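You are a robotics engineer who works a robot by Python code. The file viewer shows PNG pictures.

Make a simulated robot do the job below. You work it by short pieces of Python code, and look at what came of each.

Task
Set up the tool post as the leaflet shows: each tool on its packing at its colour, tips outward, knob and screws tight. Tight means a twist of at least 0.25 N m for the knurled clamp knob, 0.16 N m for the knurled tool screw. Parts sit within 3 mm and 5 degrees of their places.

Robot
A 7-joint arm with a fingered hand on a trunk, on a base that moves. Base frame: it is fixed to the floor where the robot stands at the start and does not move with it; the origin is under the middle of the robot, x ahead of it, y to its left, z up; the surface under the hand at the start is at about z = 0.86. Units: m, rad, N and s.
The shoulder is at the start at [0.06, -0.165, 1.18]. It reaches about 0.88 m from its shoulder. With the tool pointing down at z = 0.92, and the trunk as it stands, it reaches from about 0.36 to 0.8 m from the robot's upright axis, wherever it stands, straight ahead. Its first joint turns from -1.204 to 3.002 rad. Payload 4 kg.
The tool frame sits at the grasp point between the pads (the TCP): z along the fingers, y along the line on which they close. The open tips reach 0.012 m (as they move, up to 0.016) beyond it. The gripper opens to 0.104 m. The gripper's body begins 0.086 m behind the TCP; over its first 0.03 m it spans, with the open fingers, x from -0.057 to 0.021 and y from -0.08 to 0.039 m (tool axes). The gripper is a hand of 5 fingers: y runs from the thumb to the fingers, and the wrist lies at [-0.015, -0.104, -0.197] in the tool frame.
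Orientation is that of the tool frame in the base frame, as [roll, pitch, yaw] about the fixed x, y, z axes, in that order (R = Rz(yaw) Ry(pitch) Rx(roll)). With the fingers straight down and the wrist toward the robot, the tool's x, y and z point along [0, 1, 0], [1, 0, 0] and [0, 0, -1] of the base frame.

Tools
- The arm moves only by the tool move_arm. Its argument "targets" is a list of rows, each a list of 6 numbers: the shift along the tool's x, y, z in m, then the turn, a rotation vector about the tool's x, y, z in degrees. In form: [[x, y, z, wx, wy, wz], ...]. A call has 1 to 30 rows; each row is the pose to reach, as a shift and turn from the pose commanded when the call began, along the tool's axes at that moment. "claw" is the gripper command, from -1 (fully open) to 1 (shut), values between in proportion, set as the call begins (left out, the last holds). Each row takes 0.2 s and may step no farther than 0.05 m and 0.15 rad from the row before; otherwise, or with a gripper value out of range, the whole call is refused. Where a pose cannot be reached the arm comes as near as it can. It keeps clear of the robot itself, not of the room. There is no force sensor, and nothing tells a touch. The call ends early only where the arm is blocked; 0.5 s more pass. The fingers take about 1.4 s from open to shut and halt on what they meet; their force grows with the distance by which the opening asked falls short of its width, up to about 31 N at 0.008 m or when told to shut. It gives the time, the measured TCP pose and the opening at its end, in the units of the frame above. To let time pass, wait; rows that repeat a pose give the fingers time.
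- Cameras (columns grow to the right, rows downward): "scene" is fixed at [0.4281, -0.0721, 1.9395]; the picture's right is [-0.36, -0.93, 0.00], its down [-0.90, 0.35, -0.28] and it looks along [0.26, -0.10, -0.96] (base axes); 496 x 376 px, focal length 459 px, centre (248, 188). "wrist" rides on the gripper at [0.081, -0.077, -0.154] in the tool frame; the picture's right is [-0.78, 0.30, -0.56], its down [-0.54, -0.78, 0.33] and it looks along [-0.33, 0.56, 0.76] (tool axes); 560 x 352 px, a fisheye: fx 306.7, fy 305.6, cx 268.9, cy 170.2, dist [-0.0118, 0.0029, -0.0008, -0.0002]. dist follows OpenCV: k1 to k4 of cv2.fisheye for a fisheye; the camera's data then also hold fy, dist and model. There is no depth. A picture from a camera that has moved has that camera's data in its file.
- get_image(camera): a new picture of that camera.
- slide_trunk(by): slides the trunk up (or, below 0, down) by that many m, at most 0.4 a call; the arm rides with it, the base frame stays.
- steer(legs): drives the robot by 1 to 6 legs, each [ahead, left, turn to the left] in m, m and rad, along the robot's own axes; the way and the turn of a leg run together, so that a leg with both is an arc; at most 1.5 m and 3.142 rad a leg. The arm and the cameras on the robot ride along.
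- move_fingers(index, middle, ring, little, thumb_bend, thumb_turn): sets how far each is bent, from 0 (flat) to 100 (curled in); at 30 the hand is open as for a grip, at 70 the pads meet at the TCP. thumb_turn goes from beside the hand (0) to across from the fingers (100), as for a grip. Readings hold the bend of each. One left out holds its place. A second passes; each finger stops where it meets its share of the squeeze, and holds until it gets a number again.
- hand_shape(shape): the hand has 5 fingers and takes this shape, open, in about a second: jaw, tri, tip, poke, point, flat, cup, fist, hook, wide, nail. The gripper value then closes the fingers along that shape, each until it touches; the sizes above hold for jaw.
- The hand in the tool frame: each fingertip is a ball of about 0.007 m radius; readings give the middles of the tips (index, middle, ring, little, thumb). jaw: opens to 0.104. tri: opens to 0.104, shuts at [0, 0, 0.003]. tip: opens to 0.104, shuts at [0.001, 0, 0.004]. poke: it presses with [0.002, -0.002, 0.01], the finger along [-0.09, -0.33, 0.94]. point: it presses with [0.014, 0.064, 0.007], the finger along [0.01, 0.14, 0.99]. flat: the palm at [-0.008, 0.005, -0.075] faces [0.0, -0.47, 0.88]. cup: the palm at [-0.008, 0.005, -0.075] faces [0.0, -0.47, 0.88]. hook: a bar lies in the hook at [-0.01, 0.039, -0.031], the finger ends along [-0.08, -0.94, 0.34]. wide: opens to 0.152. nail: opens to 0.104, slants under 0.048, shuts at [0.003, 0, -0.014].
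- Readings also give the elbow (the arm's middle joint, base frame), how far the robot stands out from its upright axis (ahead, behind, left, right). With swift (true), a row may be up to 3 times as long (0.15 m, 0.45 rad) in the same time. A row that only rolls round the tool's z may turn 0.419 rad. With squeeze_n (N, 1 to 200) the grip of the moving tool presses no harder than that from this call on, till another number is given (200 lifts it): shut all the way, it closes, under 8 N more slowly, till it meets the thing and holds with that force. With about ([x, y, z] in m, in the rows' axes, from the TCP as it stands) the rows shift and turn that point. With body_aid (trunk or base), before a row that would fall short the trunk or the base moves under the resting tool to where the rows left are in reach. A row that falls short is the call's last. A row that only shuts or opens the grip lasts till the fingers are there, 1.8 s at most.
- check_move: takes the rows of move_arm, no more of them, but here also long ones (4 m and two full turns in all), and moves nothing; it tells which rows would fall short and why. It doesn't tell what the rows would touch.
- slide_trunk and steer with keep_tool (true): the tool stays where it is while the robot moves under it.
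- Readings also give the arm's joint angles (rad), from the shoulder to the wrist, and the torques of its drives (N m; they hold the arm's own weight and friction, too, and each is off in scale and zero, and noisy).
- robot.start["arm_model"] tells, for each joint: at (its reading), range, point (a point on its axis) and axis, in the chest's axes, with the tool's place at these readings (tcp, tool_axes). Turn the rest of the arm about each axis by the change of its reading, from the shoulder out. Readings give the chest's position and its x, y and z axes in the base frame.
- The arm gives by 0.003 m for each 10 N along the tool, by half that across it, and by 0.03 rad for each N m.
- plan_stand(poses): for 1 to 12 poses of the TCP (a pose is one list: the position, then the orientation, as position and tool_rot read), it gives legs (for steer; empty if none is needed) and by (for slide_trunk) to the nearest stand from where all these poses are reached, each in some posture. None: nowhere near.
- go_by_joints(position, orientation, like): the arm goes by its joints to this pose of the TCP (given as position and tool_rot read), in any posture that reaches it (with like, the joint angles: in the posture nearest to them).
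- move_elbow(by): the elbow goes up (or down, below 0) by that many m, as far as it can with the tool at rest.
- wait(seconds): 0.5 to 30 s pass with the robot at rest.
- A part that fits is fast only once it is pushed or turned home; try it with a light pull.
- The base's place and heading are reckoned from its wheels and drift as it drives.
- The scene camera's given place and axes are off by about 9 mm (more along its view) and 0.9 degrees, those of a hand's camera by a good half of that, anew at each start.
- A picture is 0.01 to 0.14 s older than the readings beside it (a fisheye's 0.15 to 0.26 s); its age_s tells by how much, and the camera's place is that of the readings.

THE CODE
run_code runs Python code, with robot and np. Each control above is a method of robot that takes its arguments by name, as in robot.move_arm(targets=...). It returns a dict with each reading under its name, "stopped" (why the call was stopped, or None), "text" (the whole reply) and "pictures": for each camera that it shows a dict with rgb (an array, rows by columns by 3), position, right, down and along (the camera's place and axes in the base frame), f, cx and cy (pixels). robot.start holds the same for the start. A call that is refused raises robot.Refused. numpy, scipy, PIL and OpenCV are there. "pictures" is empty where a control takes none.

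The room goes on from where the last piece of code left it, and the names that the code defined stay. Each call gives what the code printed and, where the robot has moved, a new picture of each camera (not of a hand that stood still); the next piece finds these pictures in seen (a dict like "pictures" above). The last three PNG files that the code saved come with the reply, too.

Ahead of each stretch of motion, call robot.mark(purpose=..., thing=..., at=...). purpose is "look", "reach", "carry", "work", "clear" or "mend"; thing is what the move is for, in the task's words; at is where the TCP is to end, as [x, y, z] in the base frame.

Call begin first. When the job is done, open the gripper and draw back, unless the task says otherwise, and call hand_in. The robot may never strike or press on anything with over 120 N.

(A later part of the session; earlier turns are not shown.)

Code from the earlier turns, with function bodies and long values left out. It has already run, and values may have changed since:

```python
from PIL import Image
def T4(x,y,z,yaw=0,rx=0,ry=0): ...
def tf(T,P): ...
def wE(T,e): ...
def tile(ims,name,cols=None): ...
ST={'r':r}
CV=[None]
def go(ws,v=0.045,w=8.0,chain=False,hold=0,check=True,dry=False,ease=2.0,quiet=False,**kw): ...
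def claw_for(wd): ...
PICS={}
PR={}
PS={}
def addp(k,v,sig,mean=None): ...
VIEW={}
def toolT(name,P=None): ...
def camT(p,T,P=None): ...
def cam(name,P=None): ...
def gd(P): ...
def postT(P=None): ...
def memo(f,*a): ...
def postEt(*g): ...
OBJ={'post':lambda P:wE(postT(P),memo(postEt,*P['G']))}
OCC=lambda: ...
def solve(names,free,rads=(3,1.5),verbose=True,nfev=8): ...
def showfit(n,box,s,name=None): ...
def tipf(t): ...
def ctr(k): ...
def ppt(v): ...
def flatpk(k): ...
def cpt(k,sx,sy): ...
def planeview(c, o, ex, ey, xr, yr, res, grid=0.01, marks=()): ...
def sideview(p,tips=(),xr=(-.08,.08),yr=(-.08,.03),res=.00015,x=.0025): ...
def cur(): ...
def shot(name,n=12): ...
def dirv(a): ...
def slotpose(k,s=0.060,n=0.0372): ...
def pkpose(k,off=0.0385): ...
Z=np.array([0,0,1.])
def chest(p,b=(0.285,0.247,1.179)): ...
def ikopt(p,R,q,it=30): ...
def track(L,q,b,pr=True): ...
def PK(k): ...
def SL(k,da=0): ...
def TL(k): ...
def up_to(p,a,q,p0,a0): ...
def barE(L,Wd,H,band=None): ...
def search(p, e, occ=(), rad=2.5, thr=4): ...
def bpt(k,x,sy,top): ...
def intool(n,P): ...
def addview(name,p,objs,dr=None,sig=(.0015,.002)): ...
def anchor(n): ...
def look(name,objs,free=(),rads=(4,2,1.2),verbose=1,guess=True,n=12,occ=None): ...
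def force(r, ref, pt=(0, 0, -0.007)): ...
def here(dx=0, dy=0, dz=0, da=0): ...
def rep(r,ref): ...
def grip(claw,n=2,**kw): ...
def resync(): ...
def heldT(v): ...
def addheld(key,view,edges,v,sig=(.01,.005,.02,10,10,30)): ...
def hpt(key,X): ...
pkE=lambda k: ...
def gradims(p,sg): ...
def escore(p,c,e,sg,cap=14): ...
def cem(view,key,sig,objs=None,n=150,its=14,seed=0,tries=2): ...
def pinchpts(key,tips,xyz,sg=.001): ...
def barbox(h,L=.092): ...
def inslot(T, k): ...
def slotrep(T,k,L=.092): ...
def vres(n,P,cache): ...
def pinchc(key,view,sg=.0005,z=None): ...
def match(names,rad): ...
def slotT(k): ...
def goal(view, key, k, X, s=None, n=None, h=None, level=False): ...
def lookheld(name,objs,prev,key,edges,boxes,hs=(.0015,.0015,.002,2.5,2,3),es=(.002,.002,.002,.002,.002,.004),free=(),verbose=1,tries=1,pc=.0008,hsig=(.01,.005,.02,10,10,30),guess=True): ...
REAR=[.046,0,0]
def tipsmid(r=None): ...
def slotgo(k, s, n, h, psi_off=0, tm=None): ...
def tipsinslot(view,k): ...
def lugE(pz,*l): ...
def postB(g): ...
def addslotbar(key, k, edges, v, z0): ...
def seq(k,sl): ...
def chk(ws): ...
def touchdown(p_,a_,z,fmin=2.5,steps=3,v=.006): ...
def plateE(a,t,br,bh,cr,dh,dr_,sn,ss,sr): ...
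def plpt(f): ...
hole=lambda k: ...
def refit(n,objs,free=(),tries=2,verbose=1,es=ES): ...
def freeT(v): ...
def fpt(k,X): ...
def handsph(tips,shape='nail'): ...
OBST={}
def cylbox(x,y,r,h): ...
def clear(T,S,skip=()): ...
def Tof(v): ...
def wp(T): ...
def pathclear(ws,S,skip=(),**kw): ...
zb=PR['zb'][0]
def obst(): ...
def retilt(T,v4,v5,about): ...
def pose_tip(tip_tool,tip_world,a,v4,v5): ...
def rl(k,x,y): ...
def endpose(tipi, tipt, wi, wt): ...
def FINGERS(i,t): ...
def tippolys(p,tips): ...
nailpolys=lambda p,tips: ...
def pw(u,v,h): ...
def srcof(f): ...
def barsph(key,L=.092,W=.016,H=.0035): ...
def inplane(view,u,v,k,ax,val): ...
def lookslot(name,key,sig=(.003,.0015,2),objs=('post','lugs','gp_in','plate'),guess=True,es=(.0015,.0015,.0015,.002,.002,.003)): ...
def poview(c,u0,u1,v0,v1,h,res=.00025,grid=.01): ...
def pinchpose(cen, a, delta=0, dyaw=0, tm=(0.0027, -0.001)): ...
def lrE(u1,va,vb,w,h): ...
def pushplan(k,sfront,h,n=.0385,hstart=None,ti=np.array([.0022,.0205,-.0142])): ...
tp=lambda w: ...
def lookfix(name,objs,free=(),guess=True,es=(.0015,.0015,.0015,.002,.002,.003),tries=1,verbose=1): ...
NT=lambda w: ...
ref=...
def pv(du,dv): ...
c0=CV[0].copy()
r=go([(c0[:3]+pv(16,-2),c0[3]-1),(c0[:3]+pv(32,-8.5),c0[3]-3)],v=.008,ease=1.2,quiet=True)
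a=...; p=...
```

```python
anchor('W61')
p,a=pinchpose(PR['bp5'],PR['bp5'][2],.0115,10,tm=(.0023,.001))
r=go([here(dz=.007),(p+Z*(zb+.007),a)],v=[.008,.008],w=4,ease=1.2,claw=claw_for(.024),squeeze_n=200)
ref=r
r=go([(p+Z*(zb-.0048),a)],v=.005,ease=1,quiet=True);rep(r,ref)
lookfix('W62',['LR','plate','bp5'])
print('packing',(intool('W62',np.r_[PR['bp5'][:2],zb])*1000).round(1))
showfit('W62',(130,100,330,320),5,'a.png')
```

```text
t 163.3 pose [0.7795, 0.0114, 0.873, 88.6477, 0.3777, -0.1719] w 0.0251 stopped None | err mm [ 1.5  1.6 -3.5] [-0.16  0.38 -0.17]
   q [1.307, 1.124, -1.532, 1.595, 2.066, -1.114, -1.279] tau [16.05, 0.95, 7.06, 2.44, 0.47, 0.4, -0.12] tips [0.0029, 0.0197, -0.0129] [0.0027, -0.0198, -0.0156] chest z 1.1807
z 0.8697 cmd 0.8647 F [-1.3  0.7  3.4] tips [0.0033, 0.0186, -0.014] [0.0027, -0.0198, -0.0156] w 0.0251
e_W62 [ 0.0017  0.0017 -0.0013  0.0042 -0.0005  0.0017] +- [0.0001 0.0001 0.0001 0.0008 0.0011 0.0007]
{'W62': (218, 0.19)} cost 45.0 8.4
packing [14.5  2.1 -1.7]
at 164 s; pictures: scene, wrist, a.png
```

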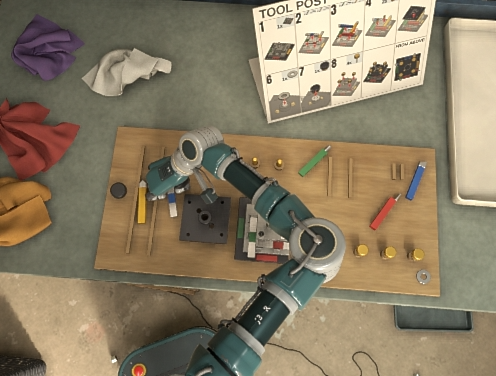

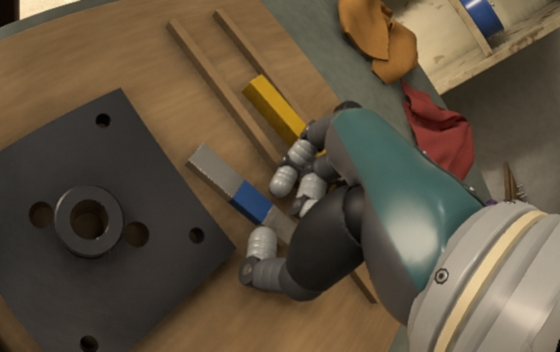

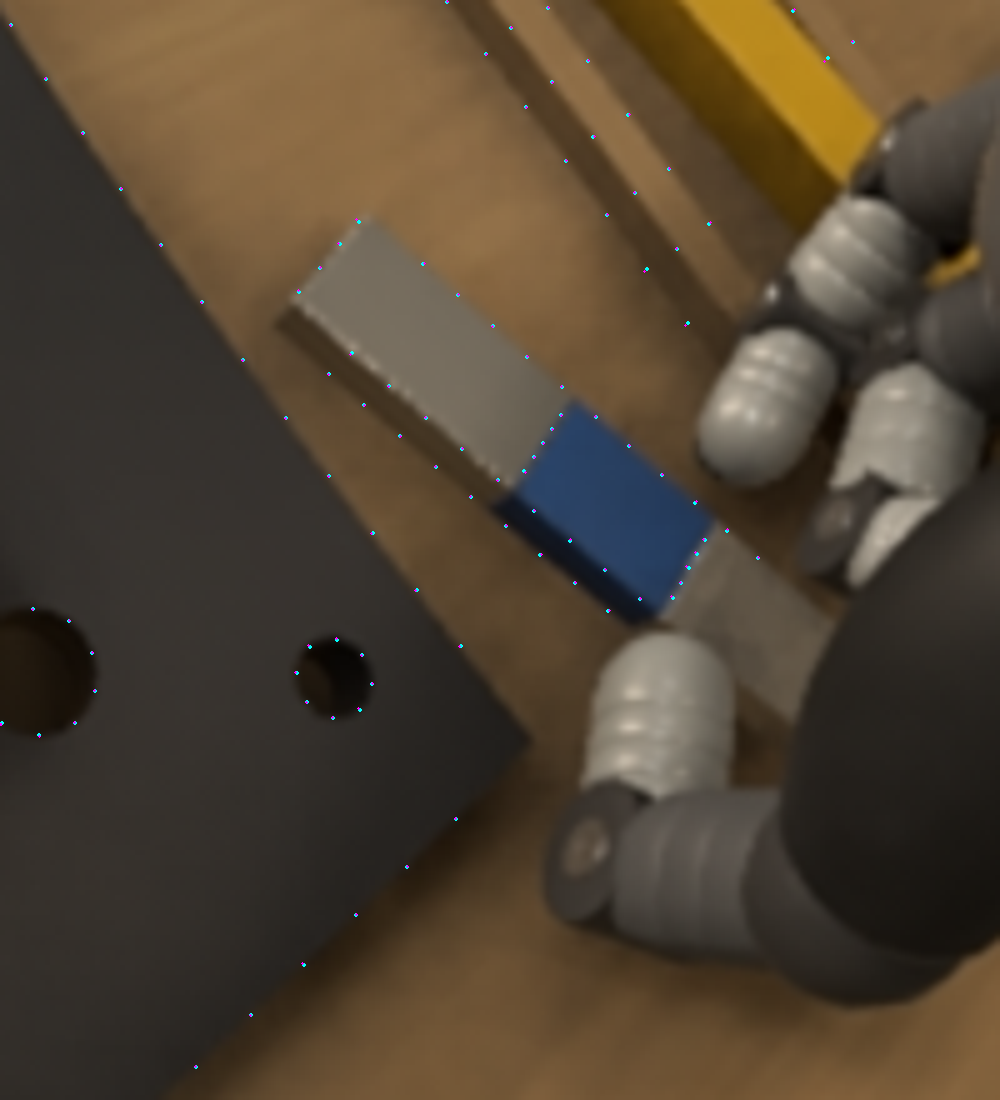

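```python
c0=CV[0].copy()
r=go([(c0[:3]+pv(1.5,-4),c0[3])],v=.002,ease=0,hold=2,check=False,quiet=True,claw=1,squeeze_n=8);rep(r,ref)
r=go([(c0[:3]+pv(10,-8),c0[3]-2),(c0[:3]+pv(26,-11),c0[3]-6)],v=.008,ease=1.2,quiet=True);rep(r,ref)
addp('bp6',np.r_[PR['bp5'][:2]+pv(25,-9)[:2],PR['bp5'][2]+2],[.01,.01,6]);OBJ['bp6']=flatpk('bp6')
lookfix('W63',['LR','plate'])
cem('W63','bp6',(.005,.004,4),n=90,its=11,tries=3);VIEW['W63']['objs'].append('bp6');solve(['W63'],['bp6'],(2,1.5,1.2))
print('packing',(intool('W63',np.r_[PR['bp6'][:2],zb])*1000).round(1),tf(np.linalg.inv(postT()),np.r_[PR['bp6'][:2],zb]))
showfit('W63',(130,100,330,320),5,'a.png')
```

```text
z 0.8688 cmd 0.8647 F [0.7 0.3 4.8] tips [0.0033, 0.0107, -0.0129] [0.0033, -0.019, -0.0153] w 0.0132
z 0.863 cmd 0.8647 F [-4.   3.   9.4] tips [0.003, 0.0128, -0.0141] [0.003, -0.0149, -0.0153] w 0.0122
e_W63 [ 0.001   0.0015 -0.0014  0.0014  0.0019  0.0024] +- [0.0001 0.0001 0.0001 0.0008 0.0012 0.0009]
{'W63': (172, 0.19)} cost 37.8 5.1
bp6 [  0.7787  -0.0057 -12.6471] +- [0.0002 0.0002 0.3643]
e_W63 [ 0.001   0.0015 -0.0014  0.0015  0.0018  0.0024] +- [0.0001 0.0001 0.0001 0.0008 0.0012 0.0009]
{'W63': (198, 0.17)} cost 41.7 5.6
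packing [16.7  1.2 -6.6] [0.0817 0.2286 0.    ]
at 167 s; pictures: scene, wrist, a.png
```

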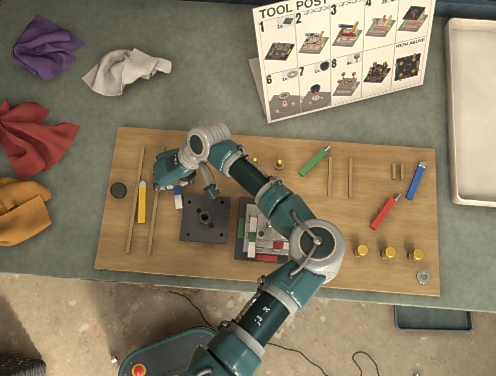

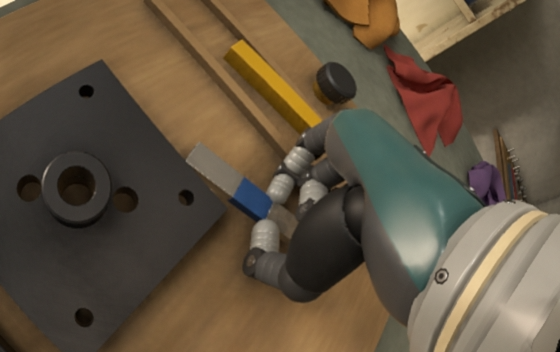

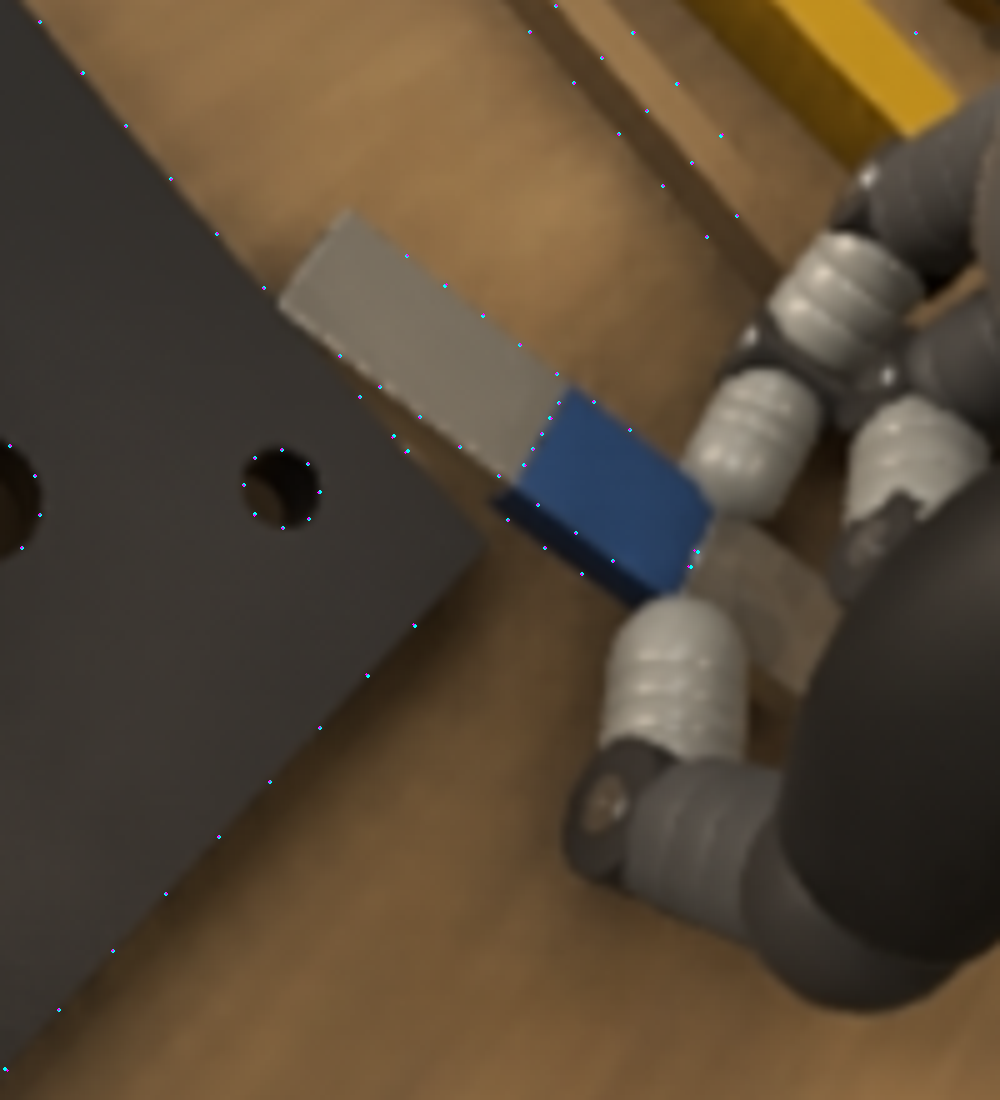

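```python
robot.mark(purpose='carry',thing='blue packing',at=list(slotpose('b',.06)[0][:2].round(4))+[round(zb+.02,4)])
r=go([here(dz=.002,da=-3)],v=.002,ease=0,hold=1,check=False,quiet=True,claw=1,squeeze_n=16);rep(r,ref)
r=go([here(dz=.034,dy=.002,da=-2)],v=.008,ease=1.0,quiet=True);rep(r,ref)
lookheld('W64',['LR','plate'],[.016,0,-.002,0,0,-15],'h64',pkE('bp'),barbox(.0074),hs=(.002,.0015,.003,3,3,10),es=(.002,.002,.002,.002,.002,.002),tries=3,guess=True)
T=toolT('W64')@heldT(PR['h64']);print('rear over board',(tf(T,REAR)[2]-zb)*1000)
tile([Image.fromarray(PICS['W63']['rgb']).crop((150,130,330,310)).resize((720,720),Image.LANCZOS),showfit('W64',(150,130,330,310),4)],'a.png')
```

```text
z 0.8653 cmd 0.8667 F [-3.   1.6  6.4] tips [0.0039, 0.0123, -0.0145] [0.0023, -0.0152, -0.0156] w 0.0115
z 0.8968 cmd 0.9007 F [ 0.3  0.5 -1.8] tips [0.0047, 0.0107, -0.0125] [0.0034, -0.0151, -0.0152] w 0.0091
h64 [ 0.017  -0.0001 -0.0041  1.1937  2.1361 -4.6586] +- [0.0003 0.0004 0.0007 0.9619 1.0377 1.8203]
e_W64 [ 0.0007  0.0008 -0.0018  0.0016 -0.0003 -0.0002] +- [0.0001 0.0001 0.0001 0.0009 0.0013 0.0009]
{'W64': (228, 0.1)} cost 37.0 2.7
rear over board 25.8860657068678
at 170 s; pictures: scene, wrist, a.png
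```

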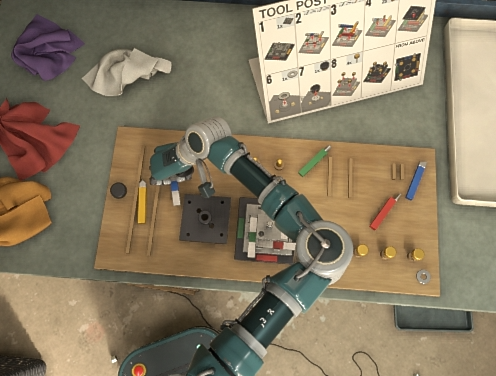

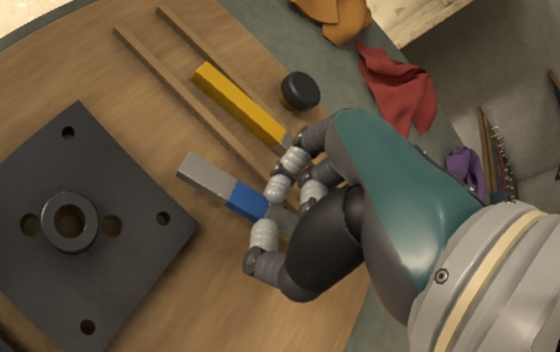

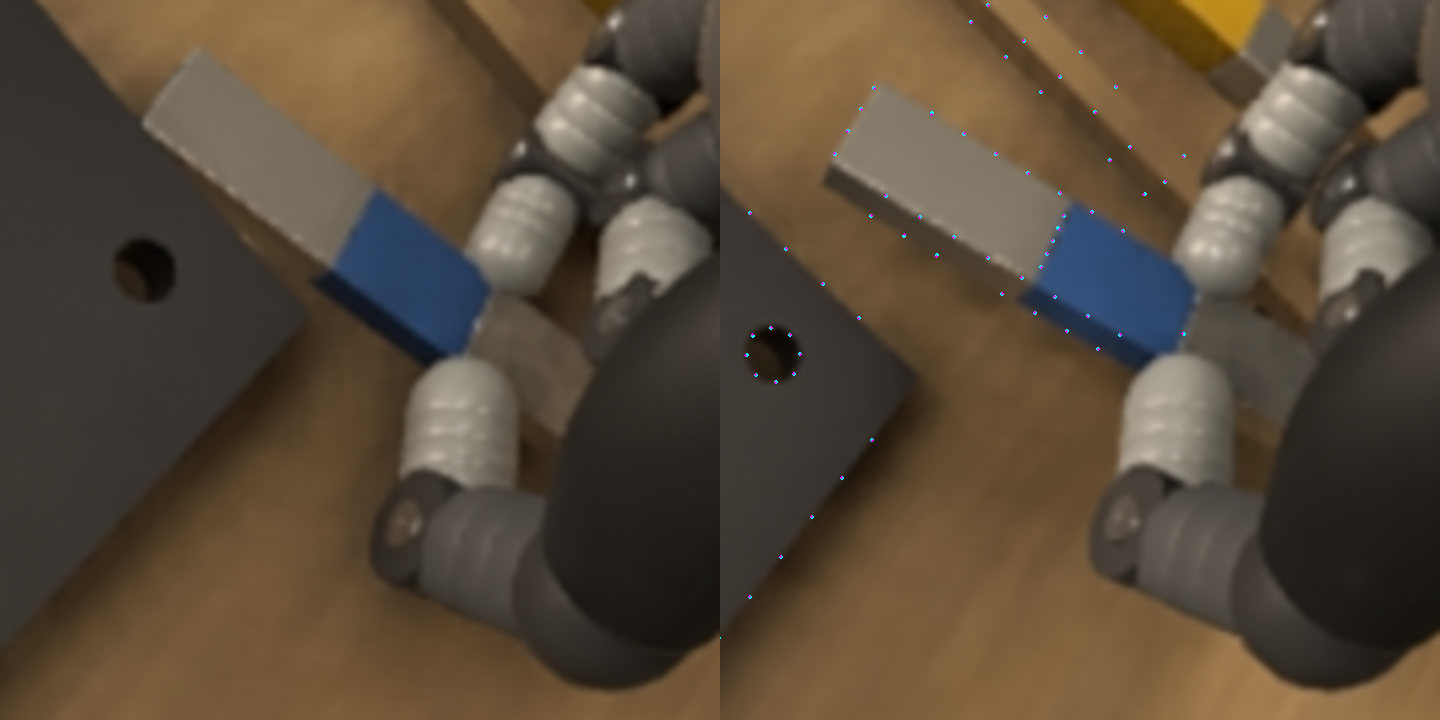

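```python
def slotobst(k,key,h,L=.0924,z0=0):
    return (slotT(k)@T4(-PR[key][0],PR[key][1],z0,PR[key][2]),[(-L/2,L/2,-.008,.008,0,h)])
OBST['gp']=slotobst('g','gp_in',.0092);OBST['rp']=slotobst('r','rp_in',.0032);OBST['yp']=slotobst('y','yp_in',.0052)
S=np.r_[handsph(ST['r']['fingertips']),barsph('h64',H=.0074)]
anchor('W64')
g1=goal('W64','h64','b',REAR,s=.001,n=.0415,h=.018);g1=(g1[0],g1[1],0,0)
hz=g1[0][2];print(g1,CV[0])
ws=[(np.r_[pw(100,205,0)[:2],hz-.004],88,0,0),(np.r_[pw(72,100,0)[:2],hz+.006],143,0,0),(np.r_[pw(48,68,0)[:2],hz+.003],g1[1],0,0),g1]
pathclear(ws,S);go(ws,v=.035,dry=True)
print([(round(float(x[0])*1000,1),)+x[1:] for x in clear(Tof(g1),S)[:3]])
```

```text
(array([ 0.6716, -0.1374,  0.9132]), np.float64(155.89223966091288), 0, 0) [ 0.7986 -0.0081  0.895  77.8939  0.4449  0.0278]
{'post': (np.float64(5.1), 0.98, 134), 'plate': (np.float64(14.4), 0.0, 135), 'gp': (np.float64(15.4), 0.98, 117), 'board': (np.float64(26.0), 0.0, 133)}
12 rows; every row is in reach
[(5.1, 'post', 134), (15.4, 'gp', 117), (32.5, 'yp', 133)]
at 170 s; pictures: scene, wrist
```

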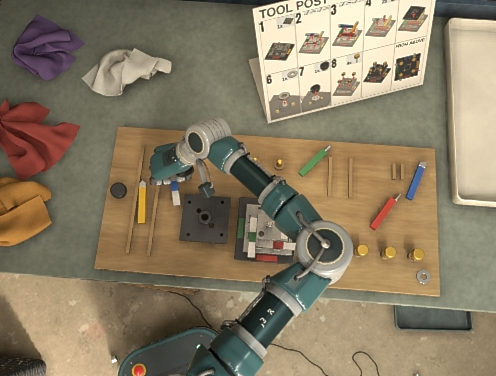

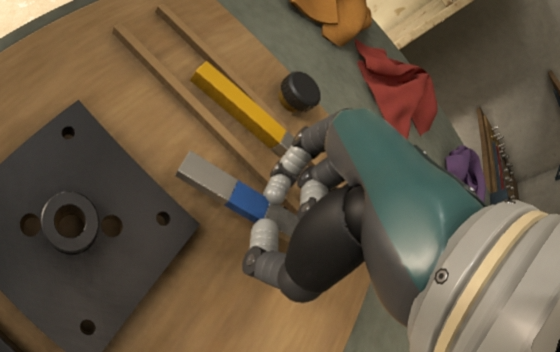

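```python
g1=(g1[0]+Z*.002,)+g1[1:]
ws=[(np.r_[pw(100,205,0)[:2],hz+.002],88,0,0),(np.r_[pw(72,100,0)[:2],hz+.014],143,0,0),(np.r_[pw(48,68,0)[:2],hz+.009],g1[1],0,0),g1]
r=go(ws,v=[.03,.035,.025,.015],w=7.5)
FIX=['post','lugs','gp_in','rp_in','yp_in']
lookheld('W65',FIX,'h64','h65',pkE('bp'),barbox(.0074),hs=(.001,.001,.001,1.5,2,4),es=(.002,.002,.002,.002,.002,.003),guess=False,hsig=(.002,.001,.002,2,3,6),tries=2)
T=toolT('W65')@heldT(PR['h65']);slotrep(T,'b');print(tipsinslot('W65','b'))
showfit('W65',(90,50,350,290),5,'a.png')
```

```text
t 172.8 pose [0.6725, -0.1364, 0.9162, 155.6381, 0.1485, 0.3438] w 0.0084 stopped None | err mm [0.9 1.  1. ] [-0.25  0.15  0.34]
   q [1.375, 1.258, -1.51, 1.557, 1.943, -1.93, -2.368] tau [14.03, 0.97, 6.64, 1.42, 0.4, -0.93, -0.16] tips [0.0069, 0.011, -0.013] [0.0025, -0.0149, -0.015] chest z 1.1805
h65 [ 0.018  -0.0016 -0.0041 -4.0543  3.2352 -4.2036] +- [0.0003 0.0004 0.0006 0.7242 1.0255 1.4097]
e_W65 [ 0.0001  0.     -0.0003  0.0021  0.0001  0.0006] +- [0.0001 0.0001 0.0002 0.0012 0.0012 0.0009]
{'W65': (338, 0.21)} cost 140.8 10.9
rear s,n,h [ 0.2 47.1 21.8] front [91.6 39.2 28.1] yaw,pitch,roll [4.9 3.9 3.3]
[[56.8 30.3 33.8]
 [61.6 56.1 35.8]]
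at 173 s; pictures: scene, wrist, a.png
```

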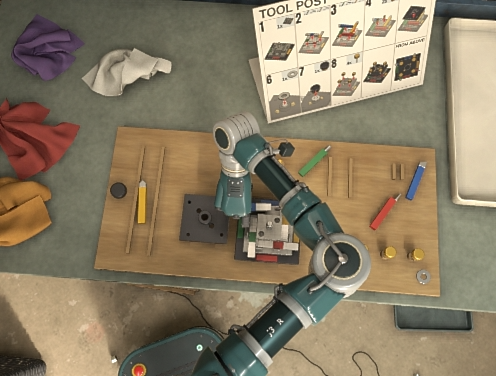

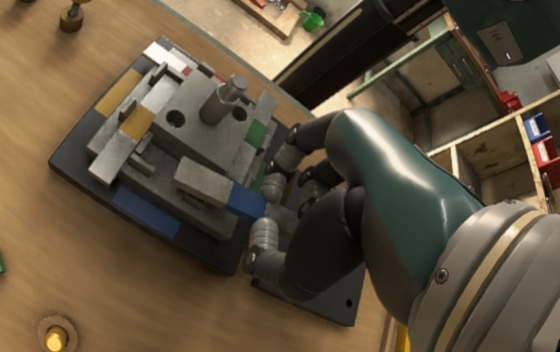

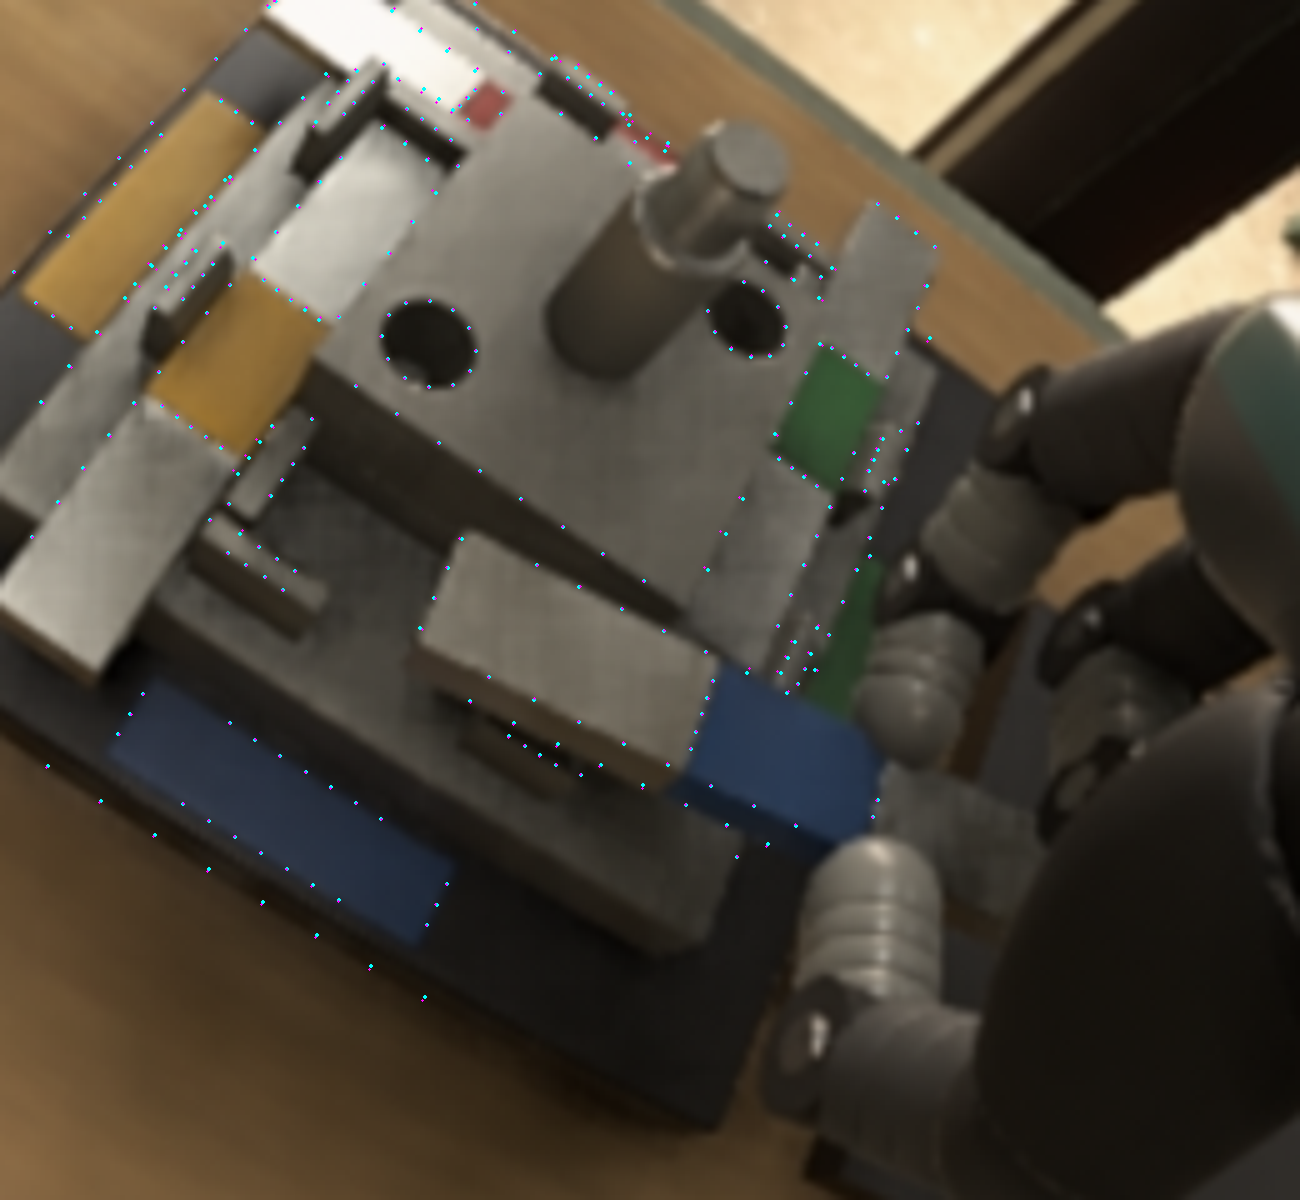

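```python
anchor('W65')
g=goal('W65','h65','b',REAR,s=.0025,n=.0378,h=.0125);g=(g[0],g[1],0,0)
r=go([(g[0]+Z*.005,)+g[1:],g],v=.007,w=4,ease=1.2)
lookheld('W66',FIX,'h65','h66',pkE('bp'),barbox(.0074),hs=(.0007,.0007,.001,1.5,2,2),es=(.0015,.0015,.0015,.002,.002,.003),guess=True,hsig=(.001,.001,.001,2,2,2))
T=toolT('W66')@heldT(PR['h66']);slotrep(T,'b');print(tipsinslot('W66','b'))
showfit('W66',(130,90,350,290),5,'a.png')
```

```text
t 174.0 pose [0.6709, -0.1321, 0.9074, 150.8251, -0.0913, -0.3438] w 0.0083 stopped None | err mm [1.5 1.4 0.3] [ 0.15 -0.09 -0.34]
   q [1.349, 1.271, -1.506, 1.555, 1.97, -1.874, -2.318] tau [13.58, 1.16, 6.58, 1.8, 0.45, -0.72, -0.13] tips [0.0084, 0.0106, -0.0126] [0.0053, -0.0147, -0.015] chest z 1.1805
h66 [ 0.0195 -0.0022 -0.0041 -4.2014  3.5477 -3.2241] +- [0.0003 0.0004 0.0007 0.6817 0.9674 1.2933]
e_W66 [-0.0007 -0.0017 -0.0005  0.0008 -0.0011  0.0027] +- [0.0001 0.0001 0.0001 0.0011 0.0011 0.0008]
{'W66': (339, 0.24)} cost 141.9 6.6
rear s,n,h [ 1.2 39.1 12.5] front [93.1 38.7 18.2] yaw,pitch,roll [0.3 3.6 3.6]
[[59.  26.9 23.9]
 [60.4 52.3 26.3]]
at 174 s; pictures: scene, wrist, a.png
```

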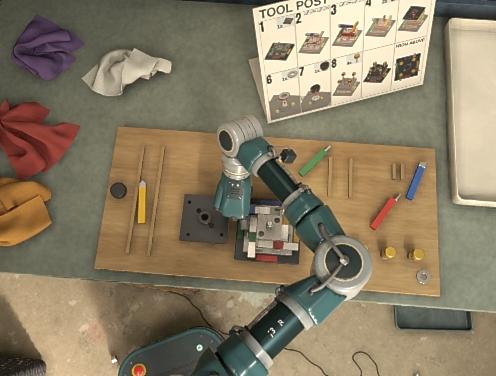

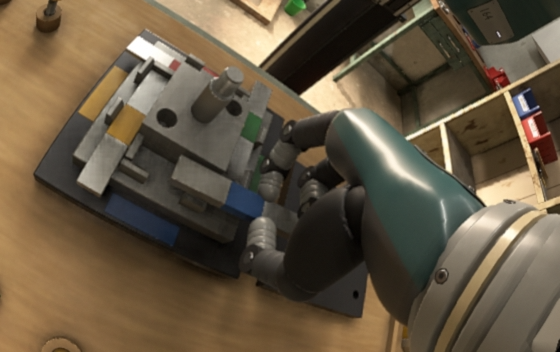

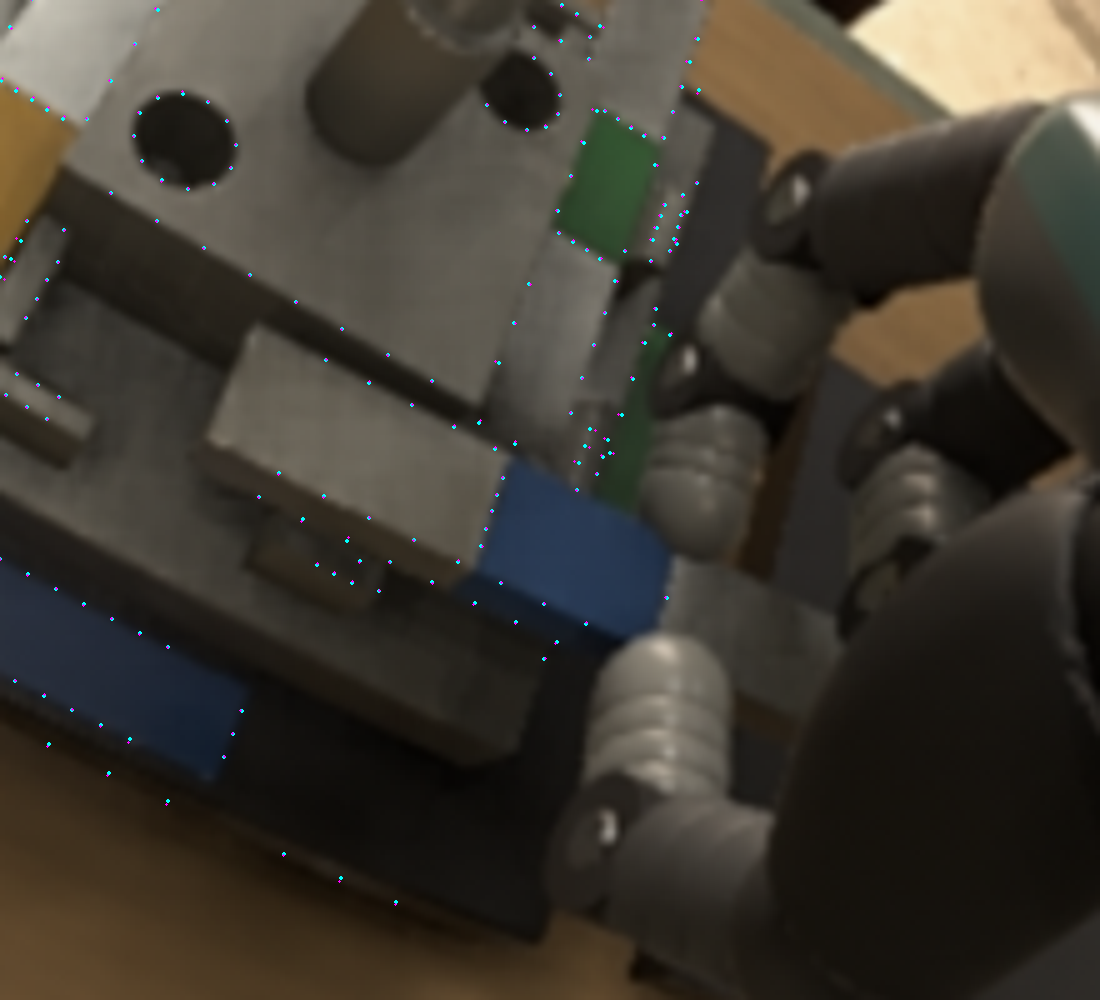

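```python
ref=ST['r']
r=go([here(dx=-.0012,dy=.0015,dz=-.001),here(dx=-.0012,dy=.0015,dz=-.0152)],v=.005,ease=1.0,quiet=True);rep(r,ref)
lookheld('W67',FIX,'h66','h67',pkE('bp'),barbox(.0074),hs=(.0007,.0007,.001,1.5,2,2),es=(.0015,.0015,.0015,.002,.002,.003),guess=True,hsig=(.001,.001,.001,2,2,2))
T=toolT('W67')@heldT(PR['h67']);slotrep(T,'b');print(tipsinslot('W67','b'))
showfit('W67',(130,90,350,290),5,'a.png')
```

```text
z 0.8929 cmd 0.8919 F [1.9 0.4 1.9] tips [0.0084, 0.0106, -0.0126] [0.0053, -0.0147, -0.015] w 0.0083
h67 [ 0.0192 -0.0024 -0.0046 -4.4629  3.3621 -2.0053] +- [0.0004 0.0004 0.0008 0.7606 1.0708 1.4916]
e_W67 [-0.0003 -0.0014 -0.0002 -0.0003  0.0002  0.0028] +- [0.0001 0.0001 0.0001 0.001  0.0011 0.0008]
{'W67': (330, 0.24)} cost 149.6 3.7
rear s,n,h [ 0.2 37.  -0.2] front [92.2 36.9  2.8] yaw,pitch,roll [0.1 1.8 3.3]
[[58.  24.8  9.3]
 [59.2 50.2 11.6]]
at 175 s; pictures: scene, wrist, a.png
```

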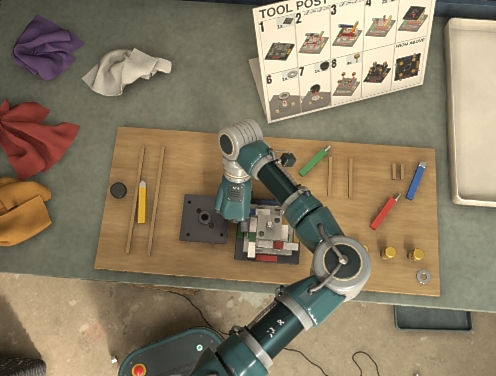

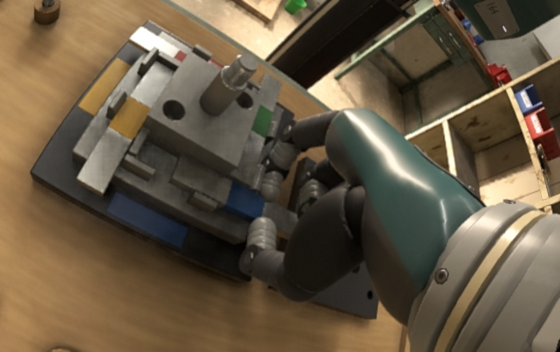

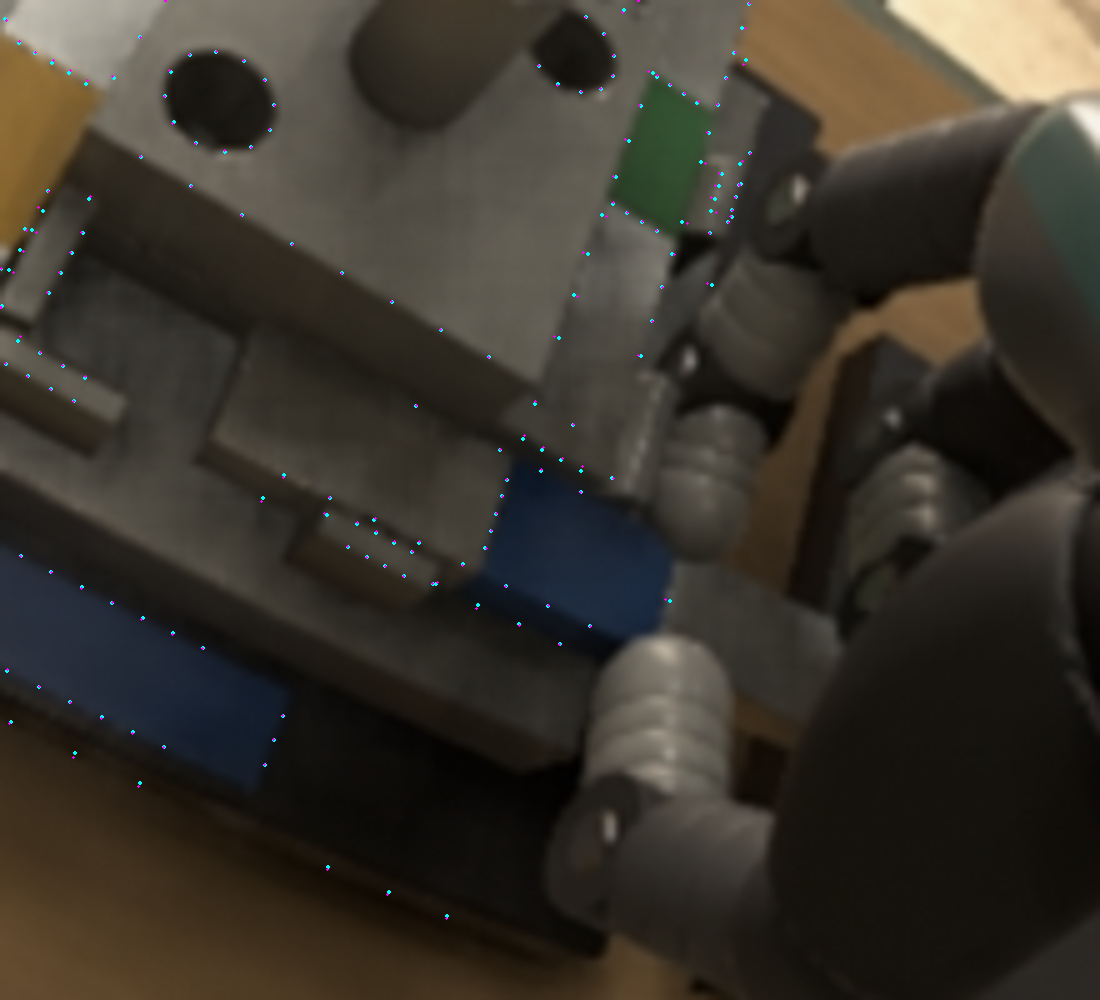

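```python
r=grip(claw_for(.027),2,squeeze_n=200)
addslotbar('bp_in','b',pkE('bp'),[.046,.037,0],lambda P:0)
lookslot('W68','bp_in',objs=FIX);print(tipsinslot('W68','b'))
anchor('W68');S=handsph(ST['r']['fingertips']);sf=PR['bp_in'][0]+.0462
OBST['bp']=slotobst('b','bp_in',.0072)
ti=np.array([.0022,.0205,-.0142])
ws=[slotgo('b',sf+.002,.018,.011,tm=ti),slotgo('b',sf+.014,.024,.008,tm=ti),slotgo('b',sf+.014,.0385,.004,tm=ti),slotgo('b',.0752,.0385,.004,tm=ti)]
pathclear(ws[:3],S);pathclear(ws,S,skip=('bp',))
```

```text
t 177.1 pose [0.6675, -0.1339, 0.8904, 150.5382, -0.0913, 0.1146] w 0.0275 stopped None | err mm [-1.2 -2.2 -1.5] [-0.13 -0.09  0.11]
   q [1.318, 1.267, -1.513, 1.552, 1.957, -1.843, -2.323] tau [13.84, 1.56, 6.42, 2.07, 0.43, -0.67, -0.13] tips [0.0021, 0.0217, -0.0148] [0.0027, -0.021, -0.0151] chest z 1.1803
bp_in [0.0458 0.0358 1.6402] +- [0.0001 0.0001 0.2524]
e_W68 [-0.0013 -0.0012 -0.0007  0.0004 -0.0015  0.    ] +- [0.0001 0.0001 0.0001 0.001  0.001  0.0007]
{'W68': (371, 0.24)} cost 156.2 2.3
[[65.  13.9  9.9]
 [61.1 56.4 10.2]]
{'bp': (np.float64(3.4), 0.47, 0), 'post': (np.float64(3.8), 0.0, 15), 'plate': (np.float64(10.6), 0.94, 0), 'gp': (np.float64(14.1), 0.0, 0)}
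{'post': (np.float64(3.8), 0.0, 15), 'plate': (np.float64(10.6), 0.68, 0), 'gp': (np.float64(13.9), 0.0, 0), 'board': (np.float64(23.0), 0.68, 15)}
at 177 s; pictures: scene, wrist
```

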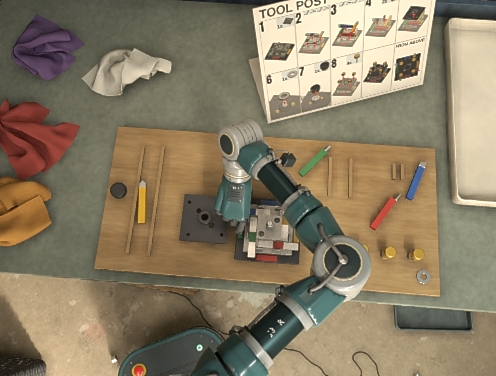

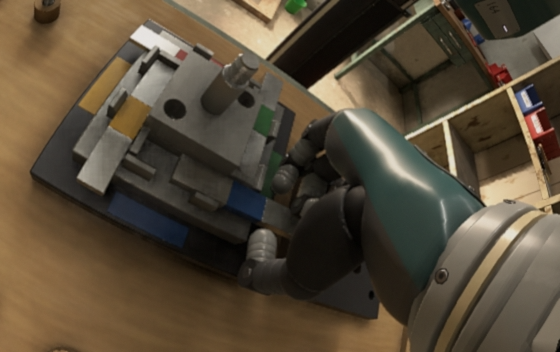

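```python
ws=[slotgo('b',sf+.002,.016,.011,tm=ti),slotgo('b',sf+.015,.021,.008,tm=ti),slotgo('b',sf+.015,.0365,.005,tm=ti),slotgo('b',.0752,.0385,.005,tm=ti)]
robot.mark(purpose='work',thing='blue packing',at=ws[-1][0].round(4).tolist())
r=go(ws,v=[.016,.012,.009,.0065],ease=1.5)
PR['bp_in'][:]=[.0245,.0367,0]
lookslot('W69','bp_in',objs=FIX);print(tipsinslot('W69','b'))
showfit('W69',(110,60,330,260),5,'a.png')
```

```text
t 180.0 pose [0.6963, -0.1238, 0.8887, 154.434, 0.2631, -0.1719] w 0.0285 stopped None | err mm [2.7 9.  2.3] [-0.3   0.26 -0.17]
   q [1.347, 1.182, -1.541, 1.464, 1.936, -1.862, -2.391] tau [11.87, 8.77, 3.48, -3.16, -2.21, -4.89, 0.06] tips [0.002, 0.0224, -0.0128] [0.0027, -0.021, -0.0151] chest z 1.1801
bp_in [0.0216 0.0369 2.5194] +- [0.0003 0.0001 0.1843]
e_W69 [-0.0009  0.0002 -0.001   0.0024 -0.0006 -0.0008] +- [0.0001 0.0001 0.0001 0.001  0.001  0.0008]
{'W69': (365, 0.2)} cost 131.4 2.6
[[84.9 35.9  4.1]
 [84.  79.3  6.6]]
at 180 s; pictures: scene, wrist, a.png
```

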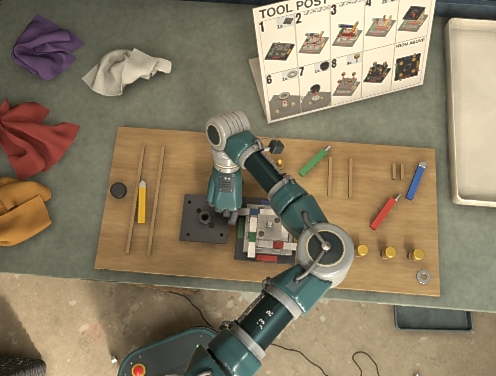

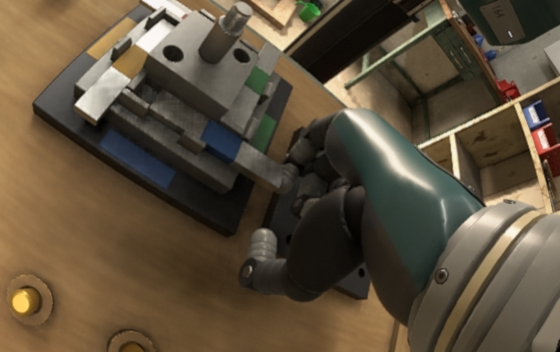

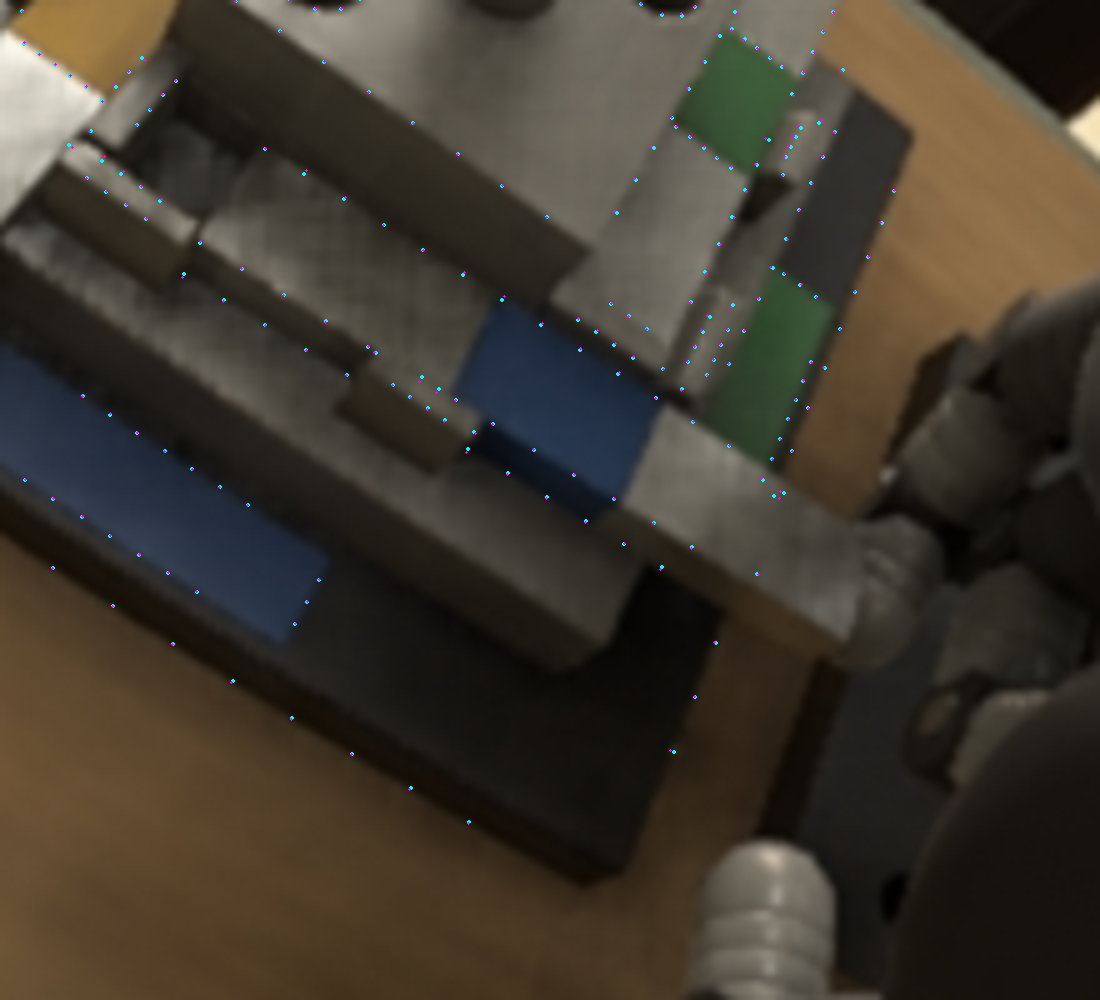

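```python
print(force(ST['r'],PICS['W68']['r']))
PR['bp_in'][:]=[.035,.0369,2.5];PS['bp_in']=(PR['bp_in'].copy(),PS['bp_in'][1]);VIEW['W69']['M'].pop('bp_in');solve(['W69'],['bp_in'],(2,1.5,1.2))
sf=PR['bp_in'][0]+.0462;tm=np.array([.0025,-.0005,-.0146])
robot.mark(purpose='mend',thing='blue packing',at=slotgo('b',.060,.037,.005,tm=tm)[0].round(4).tolist())
# CV is still the commanded pose, which the arm follows once the load is off
ws=[slotgo('b',sf+.012,.037,.005,tm=ti),slotgo('b',sf+.012,.0355,.005,tm=tm),slotgo('b',sf-.0095,.0355,.005,tm=tm)]
r=go(ws,v=[.008,.01,.009],ease=1.5)
lookslot('W70','bp_in',objs=FIX,guess=False);print(tipsinslot('W70','b'))
showfit('W70',(110,60,330,260),5,'a.png')
```

```text
[10.8978 17.3609 -5.054 ]
bp_in [0.036  0.0363 2.271 ] +- [0.0001 0.0001 0.171 ]
e_W69 [-0.0009  0.0002 -0.001   0.0023 -0.0005 -0.0009] +- [0.0001 0.0001 0.0001 0.001  0.001  0.0008]
{'W69': (376, 0.2)} cost 130.7 2.5
t 181.9 pose [0.6656, -0.133, 0.8854, 155.1221, 0.0913, 0.1146] w 0.0264 stopped None | err mm [-5.4 -8.5 -0.6] [0.39 0.09 0.11]
   q [1.319, 1.26, -1.532, 1.567, 1.923, -1.848, -2.382] tau [12.8, 2.32, 6.23, 2.11, 0.25, -0.86, -0.07] tips [0.0022, 0.0208, -0.0135] [0.0027, -0.021, -0.0151] chest z 1.1797
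bp_in [0.0362 0.0368 0.9037] +- [0.0001 0.0001 0.1854]
e_W70 [-0.0006 -0.0004 -0.0004 -0.0011 -0.0005  0.0002] +- [0.0001 0.0001 0.0001 0.001  0.0011 0.0008]
{'W70': (340, 0.24)} cost 136.8 0.7
[[62.5 13.2  1.4]
 [62.2 55.   3.1]]
at 182 s; pictures: scene, wrist, a.png
```

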